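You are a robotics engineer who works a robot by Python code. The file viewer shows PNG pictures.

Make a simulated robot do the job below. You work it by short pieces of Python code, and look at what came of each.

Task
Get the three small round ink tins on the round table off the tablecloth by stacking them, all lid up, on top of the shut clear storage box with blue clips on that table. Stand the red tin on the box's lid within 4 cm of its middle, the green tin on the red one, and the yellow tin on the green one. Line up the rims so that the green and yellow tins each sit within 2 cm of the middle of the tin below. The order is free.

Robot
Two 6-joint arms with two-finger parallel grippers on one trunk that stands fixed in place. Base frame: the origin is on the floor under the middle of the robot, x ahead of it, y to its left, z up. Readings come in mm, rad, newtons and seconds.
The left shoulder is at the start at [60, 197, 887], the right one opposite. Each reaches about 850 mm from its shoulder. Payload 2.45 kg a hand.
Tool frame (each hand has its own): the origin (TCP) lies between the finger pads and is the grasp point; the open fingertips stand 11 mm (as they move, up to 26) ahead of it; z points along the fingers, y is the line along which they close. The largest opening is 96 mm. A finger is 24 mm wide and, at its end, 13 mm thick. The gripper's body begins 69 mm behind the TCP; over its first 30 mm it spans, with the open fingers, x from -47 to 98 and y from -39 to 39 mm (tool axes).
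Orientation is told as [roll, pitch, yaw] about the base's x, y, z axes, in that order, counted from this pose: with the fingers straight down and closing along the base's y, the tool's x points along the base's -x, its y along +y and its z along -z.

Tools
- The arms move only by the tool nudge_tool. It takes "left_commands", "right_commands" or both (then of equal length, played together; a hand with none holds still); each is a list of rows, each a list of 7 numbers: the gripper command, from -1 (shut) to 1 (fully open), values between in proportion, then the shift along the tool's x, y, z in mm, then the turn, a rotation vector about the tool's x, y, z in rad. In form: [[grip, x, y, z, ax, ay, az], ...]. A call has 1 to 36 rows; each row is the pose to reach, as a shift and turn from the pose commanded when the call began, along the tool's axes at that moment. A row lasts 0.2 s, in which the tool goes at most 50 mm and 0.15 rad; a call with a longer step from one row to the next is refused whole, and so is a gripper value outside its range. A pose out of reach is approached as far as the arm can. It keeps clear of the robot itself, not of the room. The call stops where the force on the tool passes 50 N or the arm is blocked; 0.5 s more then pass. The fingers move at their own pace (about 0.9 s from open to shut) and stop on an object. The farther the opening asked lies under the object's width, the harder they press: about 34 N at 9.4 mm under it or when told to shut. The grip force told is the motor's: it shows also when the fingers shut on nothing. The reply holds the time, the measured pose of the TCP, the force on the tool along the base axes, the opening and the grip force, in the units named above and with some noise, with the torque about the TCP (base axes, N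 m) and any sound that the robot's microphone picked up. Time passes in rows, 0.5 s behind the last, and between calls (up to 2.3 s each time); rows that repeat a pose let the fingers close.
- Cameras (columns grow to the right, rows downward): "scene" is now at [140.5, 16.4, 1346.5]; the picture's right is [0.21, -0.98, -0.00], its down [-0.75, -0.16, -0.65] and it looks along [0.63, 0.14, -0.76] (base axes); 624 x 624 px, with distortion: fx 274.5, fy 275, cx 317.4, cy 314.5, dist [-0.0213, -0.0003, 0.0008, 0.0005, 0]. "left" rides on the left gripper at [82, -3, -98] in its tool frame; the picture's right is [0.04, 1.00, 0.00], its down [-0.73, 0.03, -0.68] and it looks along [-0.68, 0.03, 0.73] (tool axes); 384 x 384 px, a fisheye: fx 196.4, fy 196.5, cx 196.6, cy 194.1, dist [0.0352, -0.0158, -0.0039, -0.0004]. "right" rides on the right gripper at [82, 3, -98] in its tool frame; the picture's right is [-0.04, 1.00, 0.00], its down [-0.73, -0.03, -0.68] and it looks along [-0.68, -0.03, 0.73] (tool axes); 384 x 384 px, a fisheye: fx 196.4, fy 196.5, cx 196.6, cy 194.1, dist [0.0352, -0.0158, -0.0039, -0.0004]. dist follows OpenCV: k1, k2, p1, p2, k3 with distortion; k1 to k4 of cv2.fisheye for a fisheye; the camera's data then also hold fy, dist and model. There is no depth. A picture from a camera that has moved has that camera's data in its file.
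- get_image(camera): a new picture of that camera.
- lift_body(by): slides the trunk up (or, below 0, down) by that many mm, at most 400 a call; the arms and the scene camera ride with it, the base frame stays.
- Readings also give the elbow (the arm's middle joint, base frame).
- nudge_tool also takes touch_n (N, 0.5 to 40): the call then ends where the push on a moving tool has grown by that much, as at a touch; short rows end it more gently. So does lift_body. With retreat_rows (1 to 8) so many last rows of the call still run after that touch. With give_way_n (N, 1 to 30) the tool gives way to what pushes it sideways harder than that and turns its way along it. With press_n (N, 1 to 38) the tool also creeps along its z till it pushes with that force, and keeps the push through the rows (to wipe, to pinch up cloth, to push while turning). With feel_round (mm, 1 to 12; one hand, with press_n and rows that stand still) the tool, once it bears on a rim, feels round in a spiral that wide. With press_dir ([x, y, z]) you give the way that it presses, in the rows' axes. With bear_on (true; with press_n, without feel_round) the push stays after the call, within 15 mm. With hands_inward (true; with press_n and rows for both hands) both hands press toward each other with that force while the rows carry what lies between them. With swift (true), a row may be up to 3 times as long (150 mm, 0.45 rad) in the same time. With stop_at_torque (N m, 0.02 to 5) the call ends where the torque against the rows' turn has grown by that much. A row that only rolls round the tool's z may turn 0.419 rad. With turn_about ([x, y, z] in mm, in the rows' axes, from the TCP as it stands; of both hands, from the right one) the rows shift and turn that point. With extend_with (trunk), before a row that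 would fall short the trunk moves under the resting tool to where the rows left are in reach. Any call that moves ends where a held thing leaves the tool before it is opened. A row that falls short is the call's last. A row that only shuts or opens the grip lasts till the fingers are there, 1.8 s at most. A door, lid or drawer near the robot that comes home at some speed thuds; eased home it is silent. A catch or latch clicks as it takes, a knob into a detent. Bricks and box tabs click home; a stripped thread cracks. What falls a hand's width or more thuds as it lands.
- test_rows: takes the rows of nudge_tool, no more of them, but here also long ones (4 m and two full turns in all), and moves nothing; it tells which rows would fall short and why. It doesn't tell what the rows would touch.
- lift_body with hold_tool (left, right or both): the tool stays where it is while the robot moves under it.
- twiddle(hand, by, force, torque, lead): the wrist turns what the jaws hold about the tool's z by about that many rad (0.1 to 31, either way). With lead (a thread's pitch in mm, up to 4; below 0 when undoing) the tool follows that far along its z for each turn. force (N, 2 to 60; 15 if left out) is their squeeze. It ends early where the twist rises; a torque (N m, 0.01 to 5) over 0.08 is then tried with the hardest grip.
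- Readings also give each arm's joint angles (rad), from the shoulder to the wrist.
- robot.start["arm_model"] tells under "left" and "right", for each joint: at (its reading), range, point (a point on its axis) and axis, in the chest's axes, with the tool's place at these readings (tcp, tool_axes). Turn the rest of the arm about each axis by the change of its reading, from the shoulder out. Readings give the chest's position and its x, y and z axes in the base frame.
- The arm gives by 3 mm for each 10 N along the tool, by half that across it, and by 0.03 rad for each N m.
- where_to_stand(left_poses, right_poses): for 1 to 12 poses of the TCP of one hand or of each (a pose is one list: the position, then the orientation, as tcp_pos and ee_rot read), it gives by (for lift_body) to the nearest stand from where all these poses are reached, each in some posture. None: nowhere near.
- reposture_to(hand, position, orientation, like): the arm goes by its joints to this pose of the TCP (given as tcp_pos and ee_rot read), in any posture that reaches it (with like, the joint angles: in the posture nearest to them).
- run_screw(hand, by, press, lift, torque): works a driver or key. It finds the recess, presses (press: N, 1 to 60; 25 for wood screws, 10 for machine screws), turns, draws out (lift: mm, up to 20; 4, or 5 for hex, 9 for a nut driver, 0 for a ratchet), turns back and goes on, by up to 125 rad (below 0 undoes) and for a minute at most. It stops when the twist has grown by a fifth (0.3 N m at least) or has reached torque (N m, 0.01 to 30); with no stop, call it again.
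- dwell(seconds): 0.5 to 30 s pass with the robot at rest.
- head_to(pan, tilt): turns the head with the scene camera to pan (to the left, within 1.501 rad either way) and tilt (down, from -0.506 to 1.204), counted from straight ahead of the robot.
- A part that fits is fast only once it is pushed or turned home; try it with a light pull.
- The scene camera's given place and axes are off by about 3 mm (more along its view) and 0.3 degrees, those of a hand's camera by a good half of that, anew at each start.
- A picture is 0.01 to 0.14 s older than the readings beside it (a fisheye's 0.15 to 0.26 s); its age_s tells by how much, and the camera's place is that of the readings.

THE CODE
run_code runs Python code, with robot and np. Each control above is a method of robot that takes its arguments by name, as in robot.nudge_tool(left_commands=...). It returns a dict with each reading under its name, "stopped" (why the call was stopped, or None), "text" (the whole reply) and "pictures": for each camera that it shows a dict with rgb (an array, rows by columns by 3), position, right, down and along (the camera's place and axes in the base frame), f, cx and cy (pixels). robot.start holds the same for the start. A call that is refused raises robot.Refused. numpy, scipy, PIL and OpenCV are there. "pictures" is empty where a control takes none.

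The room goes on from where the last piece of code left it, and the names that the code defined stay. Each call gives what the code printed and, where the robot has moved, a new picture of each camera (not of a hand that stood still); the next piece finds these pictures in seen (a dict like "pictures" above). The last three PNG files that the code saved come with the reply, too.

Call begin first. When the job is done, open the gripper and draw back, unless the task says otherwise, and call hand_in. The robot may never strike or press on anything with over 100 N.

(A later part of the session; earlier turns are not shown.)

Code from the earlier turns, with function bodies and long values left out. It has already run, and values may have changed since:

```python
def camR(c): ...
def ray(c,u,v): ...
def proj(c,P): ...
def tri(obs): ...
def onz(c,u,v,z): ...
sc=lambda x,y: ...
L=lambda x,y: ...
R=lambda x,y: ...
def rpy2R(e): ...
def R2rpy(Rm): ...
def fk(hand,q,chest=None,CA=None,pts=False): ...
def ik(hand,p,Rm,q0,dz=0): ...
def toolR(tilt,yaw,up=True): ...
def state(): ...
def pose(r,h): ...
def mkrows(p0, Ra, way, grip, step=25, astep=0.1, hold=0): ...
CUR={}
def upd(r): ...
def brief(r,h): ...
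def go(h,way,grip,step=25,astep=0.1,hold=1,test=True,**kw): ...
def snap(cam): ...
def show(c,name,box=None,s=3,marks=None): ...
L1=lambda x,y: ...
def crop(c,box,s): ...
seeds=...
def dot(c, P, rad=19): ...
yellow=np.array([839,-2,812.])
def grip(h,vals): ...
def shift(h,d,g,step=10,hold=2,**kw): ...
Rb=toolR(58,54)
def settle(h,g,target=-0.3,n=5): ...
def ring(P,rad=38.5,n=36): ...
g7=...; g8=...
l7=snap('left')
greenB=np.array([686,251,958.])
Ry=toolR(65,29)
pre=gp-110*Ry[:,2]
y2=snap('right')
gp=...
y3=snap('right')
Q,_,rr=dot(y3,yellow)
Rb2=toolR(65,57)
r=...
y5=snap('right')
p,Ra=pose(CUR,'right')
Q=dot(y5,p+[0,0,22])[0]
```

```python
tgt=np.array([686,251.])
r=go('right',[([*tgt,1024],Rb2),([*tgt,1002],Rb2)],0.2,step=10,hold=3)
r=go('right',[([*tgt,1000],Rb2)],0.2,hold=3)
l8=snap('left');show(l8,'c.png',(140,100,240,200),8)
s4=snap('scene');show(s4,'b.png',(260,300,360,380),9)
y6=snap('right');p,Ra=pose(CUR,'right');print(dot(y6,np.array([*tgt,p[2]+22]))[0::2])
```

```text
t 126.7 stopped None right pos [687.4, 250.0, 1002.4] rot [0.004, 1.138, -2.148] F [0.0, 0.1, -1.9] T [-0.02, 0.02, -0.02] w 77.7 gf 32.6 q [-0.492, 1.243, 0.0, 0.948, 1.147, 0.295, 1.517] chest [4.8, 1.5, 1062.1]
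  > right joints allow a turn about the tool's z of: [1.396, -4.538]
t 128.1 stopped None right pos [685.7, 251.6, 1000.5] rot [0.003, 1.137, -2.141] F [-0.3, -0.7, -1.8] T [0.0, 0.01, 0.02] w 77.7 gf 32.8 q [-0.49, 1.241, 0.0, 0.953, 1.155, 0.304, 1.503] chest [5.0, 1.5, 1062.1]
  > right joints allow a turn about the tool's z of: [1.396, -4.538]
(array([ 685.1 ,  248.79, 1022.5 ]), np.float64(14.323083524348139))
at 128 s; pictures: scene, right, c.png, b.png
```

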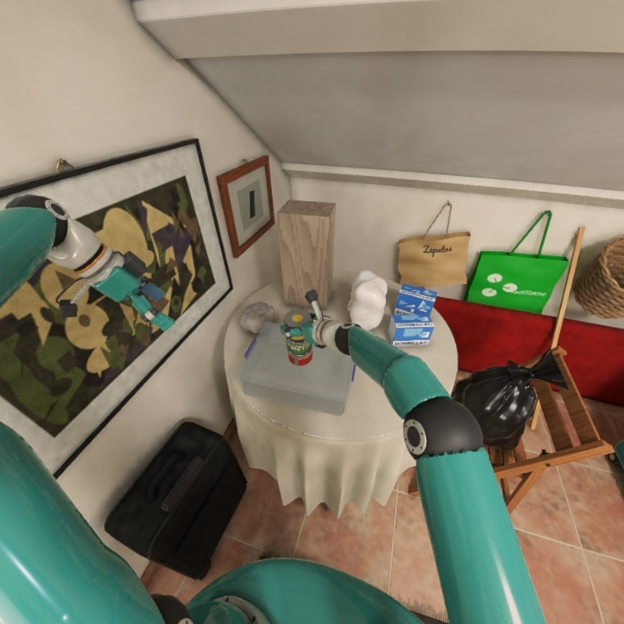

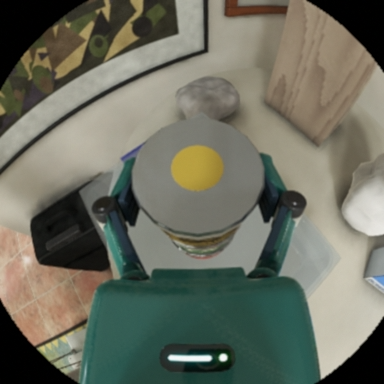

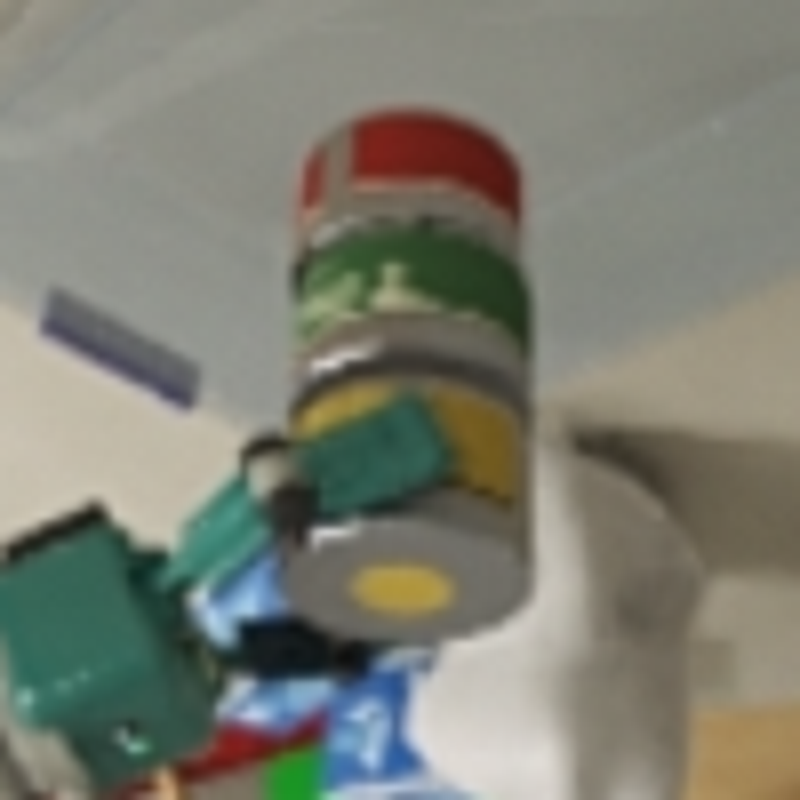

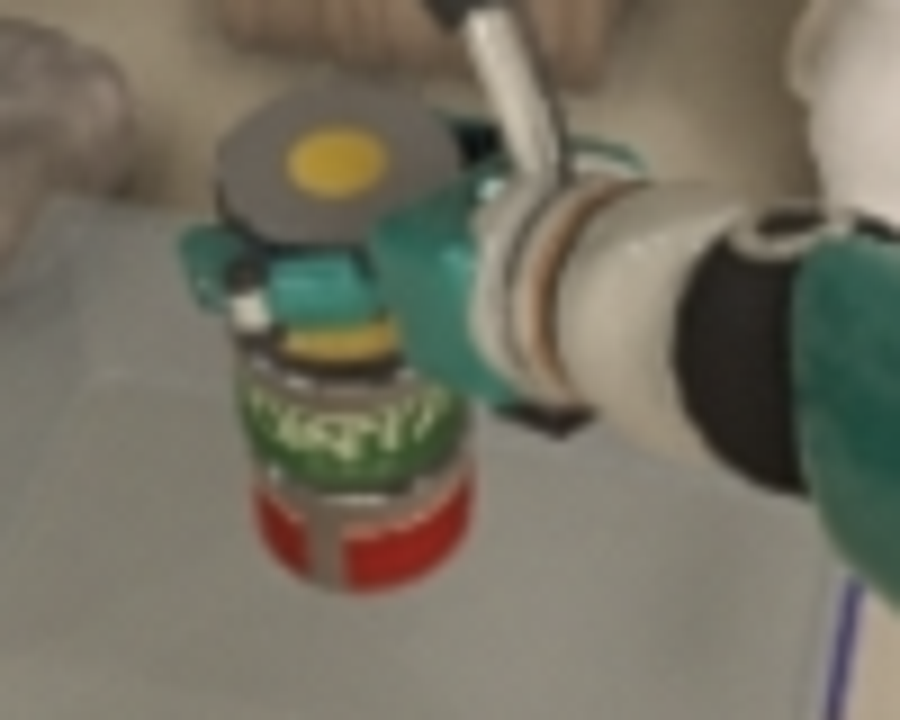

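```python
r=shift('right',[0.7,1.0,-22],0.2,step=1.2,hold=0,touch_n=3)
r=upd(robot.dwell(seconds=0.6));brief(r,'right')
ok=settle('right',0.2)
print(ok)
if ok and 981<CUR['right_tcp_pos'][2]<994:
    pl_yel=pose(CUR,'right')
    r=grip('right',[0.45,0.55,0.65,0.75,0.85,1,1,1])
    y7=snap('right')
    r=shift('right',-85*Rb2[:,2],1,step=8,hold=1,touch_n=5)
    y8=snap('right');show(y8,'a.png')
l9=snap('left');show(l9,'c.png',(140,100,240,200),8)
```

```text
t 130.6 stopped stopped in row 10 (right hand): the force on the tool changed by as much as was asked; the commanded pose now lies on the row's line, as far along as the tool got right pos [684.7, 252.5, 991.1] rot [0.01, 1.134, -2.134] F [1.6, -1.0, 0.2] T [-0.09, -0.07, 0.03] w 77.7 gf 32.9 q [-0.489, 1.255, 0.0, 0.958, 1.208, 0.295, 1.443] chest [4.6, 1.5, 1062.1]
  > right joints allow a turn about the tool's z of: [1.571, -4.538]
  > stopped in row 10 (right hand): the force on the tool changed by as much as was asked; the commanded pose now lies on the row's line, as far along as the tool got
t 131.2 stopped None right pos [684.6, 252.6, 991.1] rot [0.01, 1.134, -2.134] F [1.0, -0.1, 0.9] T [-0.11, -0.11, 0.01] w 77.7 gf 32.5 q [-0.489, 1.255, 0.0, 0.958, 1.208, 0.295, 1.443] chest [4.6, 1.4, 1062.1]
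True
t 133.8 stopped None right pos [684.9, 252.6, 991.1] rot [-0.003, 1.129, -2.142] F [-0.4, 1.5, 0.5] T [0.01, -0.01, 0.02] w 95.5 gf 0.0 q [-0.489, 1.257, 0.0, 0.948, 1.168, 0.302, 1.489] chest [4.6, 1.5, 1062.1]
  > right joints allow a turn about the tool's z of: [1.571, -4.538]
t 138.3 stopped None right pos [640.6, 186.3, 1027.4] rot [-0.003, 1.129, -2.145] F [1.1, 0.1, 0.7] T [-0.01, -0.02, -0.02] w 95.5 gf 0.1 q [-0.445, 0.958, 0.0, 1.407, 1.66, 0.311, 0.942] chest [4.3, 1.4, 1062.1]
  > right joints allow a turn about the tool's z of: [2.094, -4.014]
at 138 s; pictures: scene, right, a.png, c.png
```

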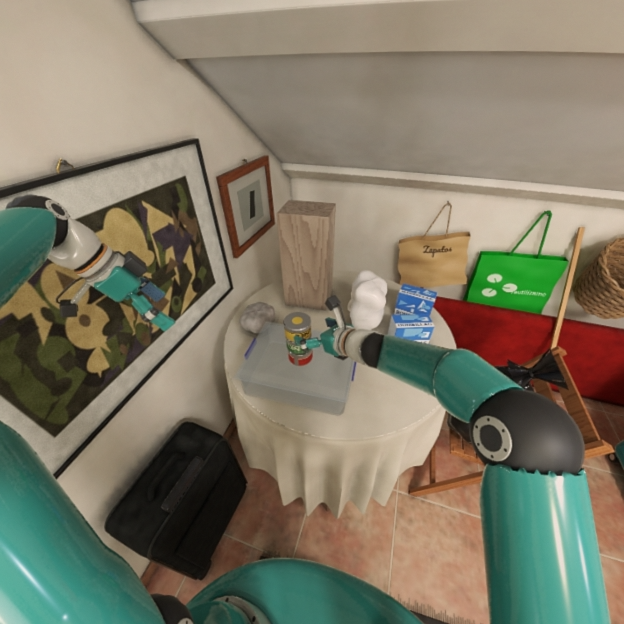

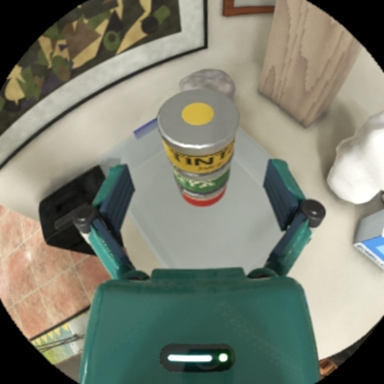

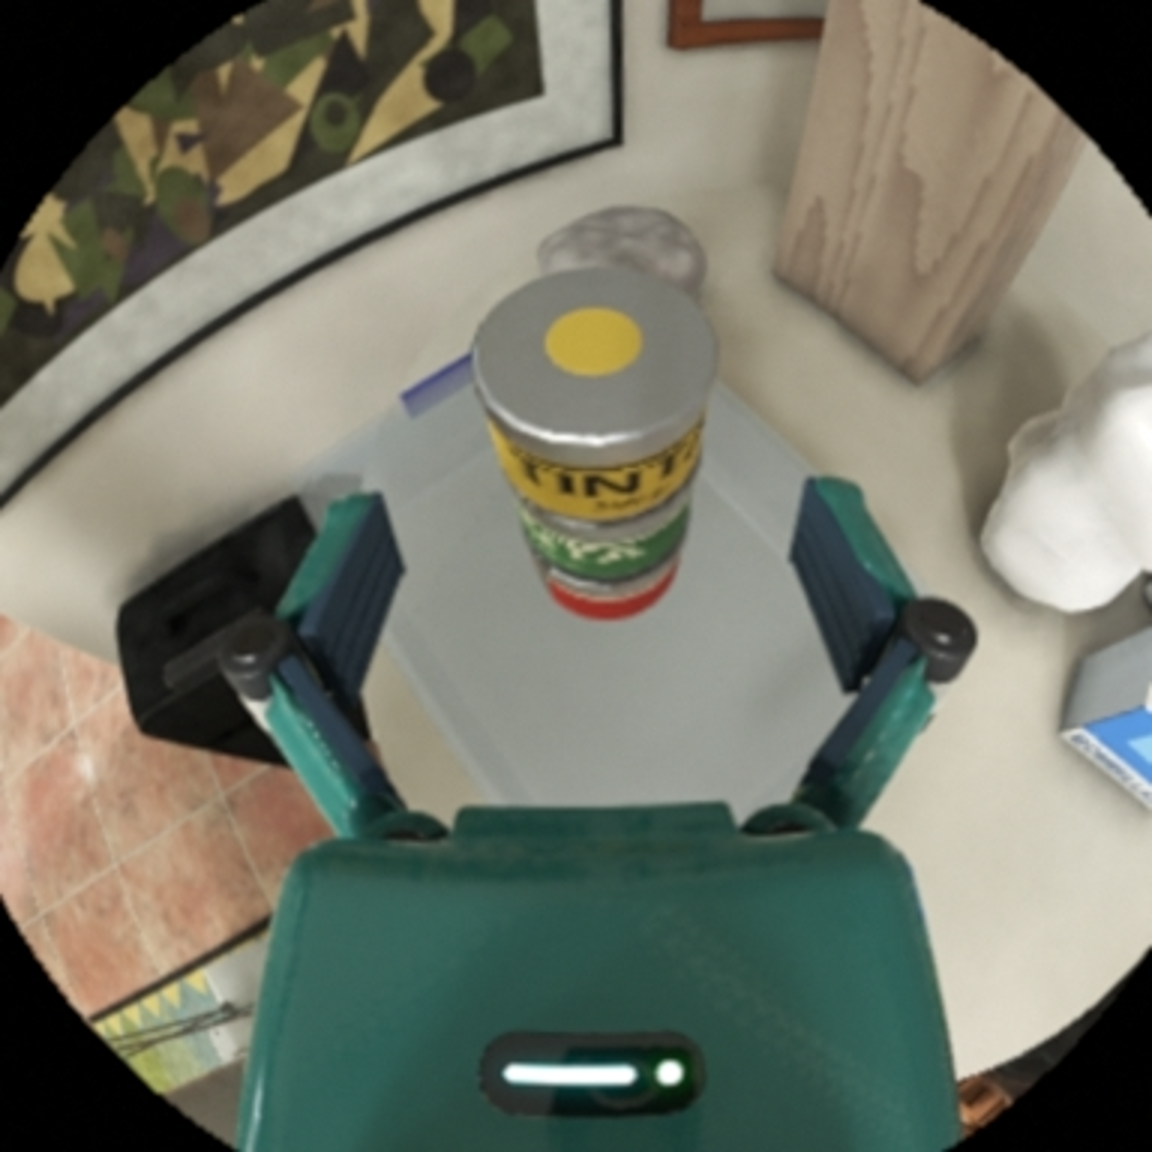

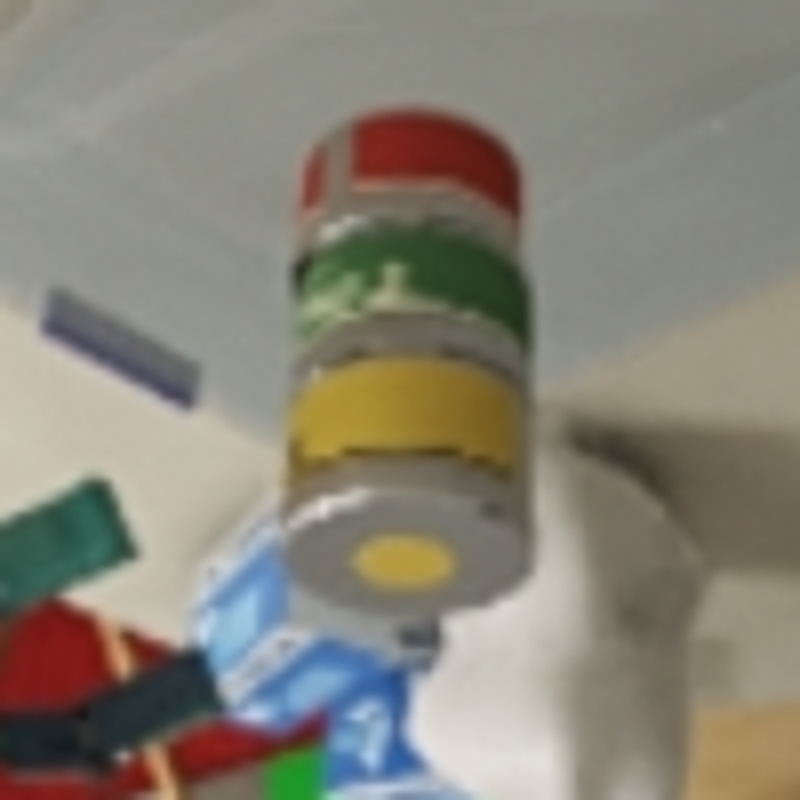

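```python
yelB=np.array([686,251,1009.])
print('yellow',tri([dot(c,yelB)[1] for c in (y7,y8,l9)]))
r=go('right',[([590,90,1070],Rb2),([560,-110,1120],toolR(60,45))],1,step=20,hold=2)
r=upd(robot.lift_body(by=-100));r=upd(robot.dwell(seconds=3));print(r['text'])
s5=snap('scene');y9=snap('right');l10=snap('left')
print('yellow again',tri([dot(c,yelB)[1] for c in (s5,y9,l10)]))
marks=np.vstack([ring([684.4,249.6,906],n=24),ring([686.5,252.1,957],n=24),[[550,413,855],[810,427,855],[821,86,857],[569,72,855],[915,-33,762],[950,-164,762],[1042,263,764],[1034,454,762]]])
show(s5,'a.png',(210,220,480,430),4,marks)
show(y9,'b.png')
```

```text
yellow (array([ 684.4,  253.3, 1010.5]), [0.7, 1.0, 1.6])
t 143.2 stopped None right pos [561.9, -109.2, 1117.7] rot [0.002, 1.054, -2.356] F [-0.4, -0.5, -0.1] T [0.01, -0.01, 0.0] w 95.5 gf 0.0 q [-0.033, 0.239, 0.0, 1.981, 1.189, 0.429, 1.258] chest [3.2, 0.3, 1061.6]
  > right joints allow a turn about the tool's z of: [1.745, -4.189]
time: 147.9
left_tcp_pos: [458.9, 450.9, 1083.3]
left_ee_rot: [-0.001, -0.45, -0.702]
left_contact_force: [-0.2, 0.0, 0.4]
left_mean force: [-0.08, 0.02, 0.05]
left_torque: [0.01, 0.01, 0.02]
left_width: 96.0
left_finger_force: 0.1
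left_joint angles: [0.525, 0.197, 0.0, 1.18, 0.129, 1.449, -1.283]
left_elbow: [145.3, 356.0, 1243.6]
right_tcp_pos: [561.3, -108.9, 1016.8]
right_ee_rot: [0.003, 1.054, -2.356]
right_contact_force: [-0.1, -0.6, -0.5]
right_mean force: [0.12, -0.01, -0.04]
right_torque: [-0.01, 0.01, -0.01]
right_width: 95.5
right_finger_force: 0.1
right_joint angles: [-0.033, 0.239, 0.0, 1.981, 1.189, 0.429, 1.258]
right_elbow: [174.8, -301.5, 1254.1]
trunk travel left (down, up): [-431.0, 159.0]
chest position: [1.9, 0.3, 960.8]
chest axes: [[1.0, 0.0, -0.0026], [0.0, 1.0, -0.0002], [0.0026, 0.0002, 1.0]]
head pan, tilt: [0.3, 0.702]
yellow again (array([ 684.3,  253.7, 1011.2]), [1.9, 0.3, 1.9])
at 148 s; pictures: scene, right, left, a.png, b.png
```

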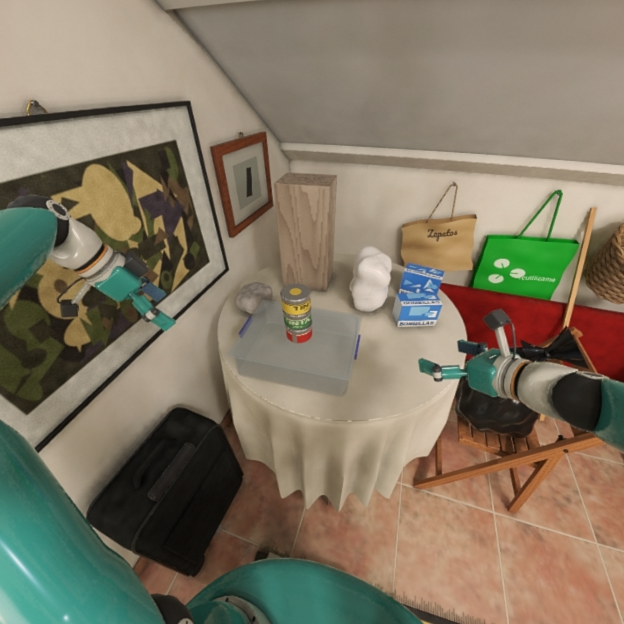

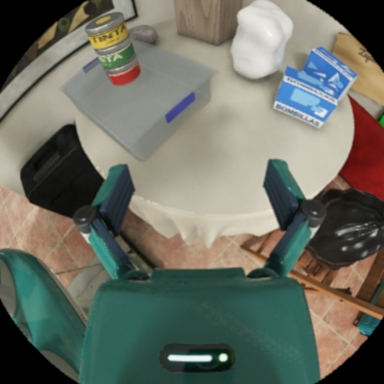

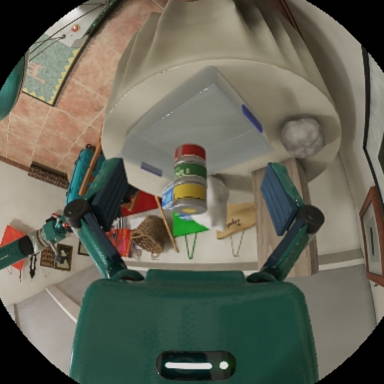

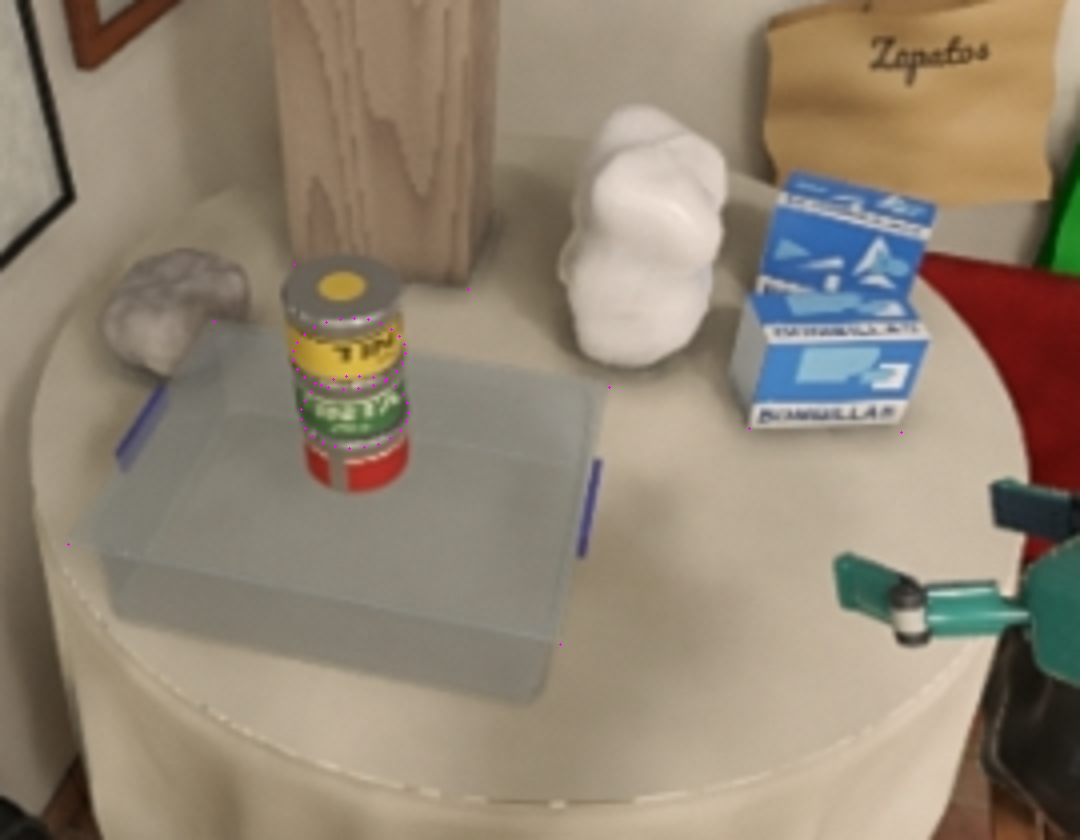

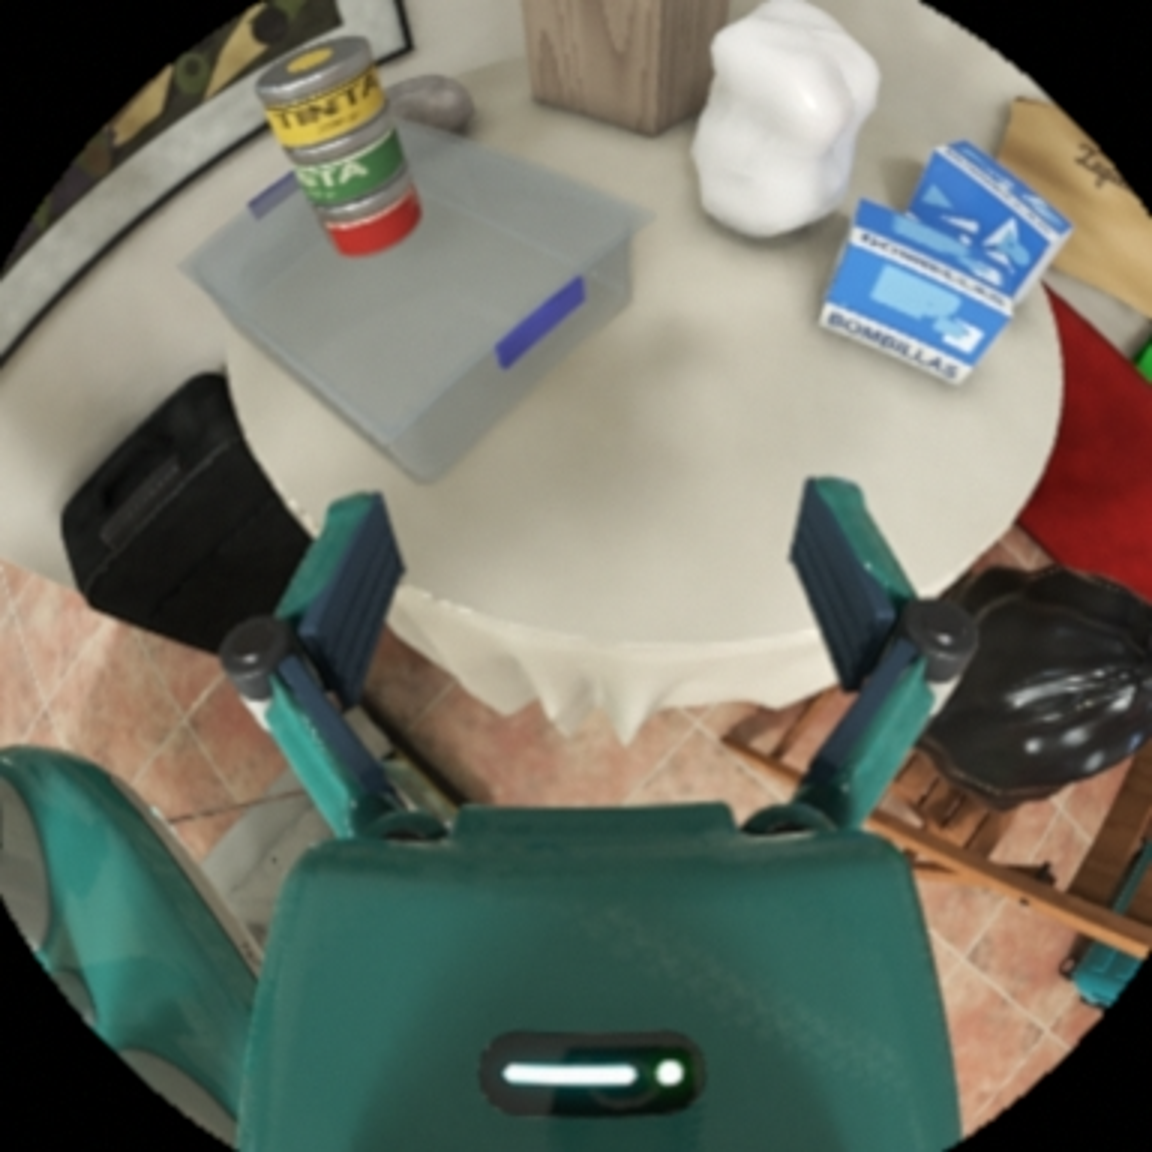

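Request:
hand_in()

```text
Handed in.
```

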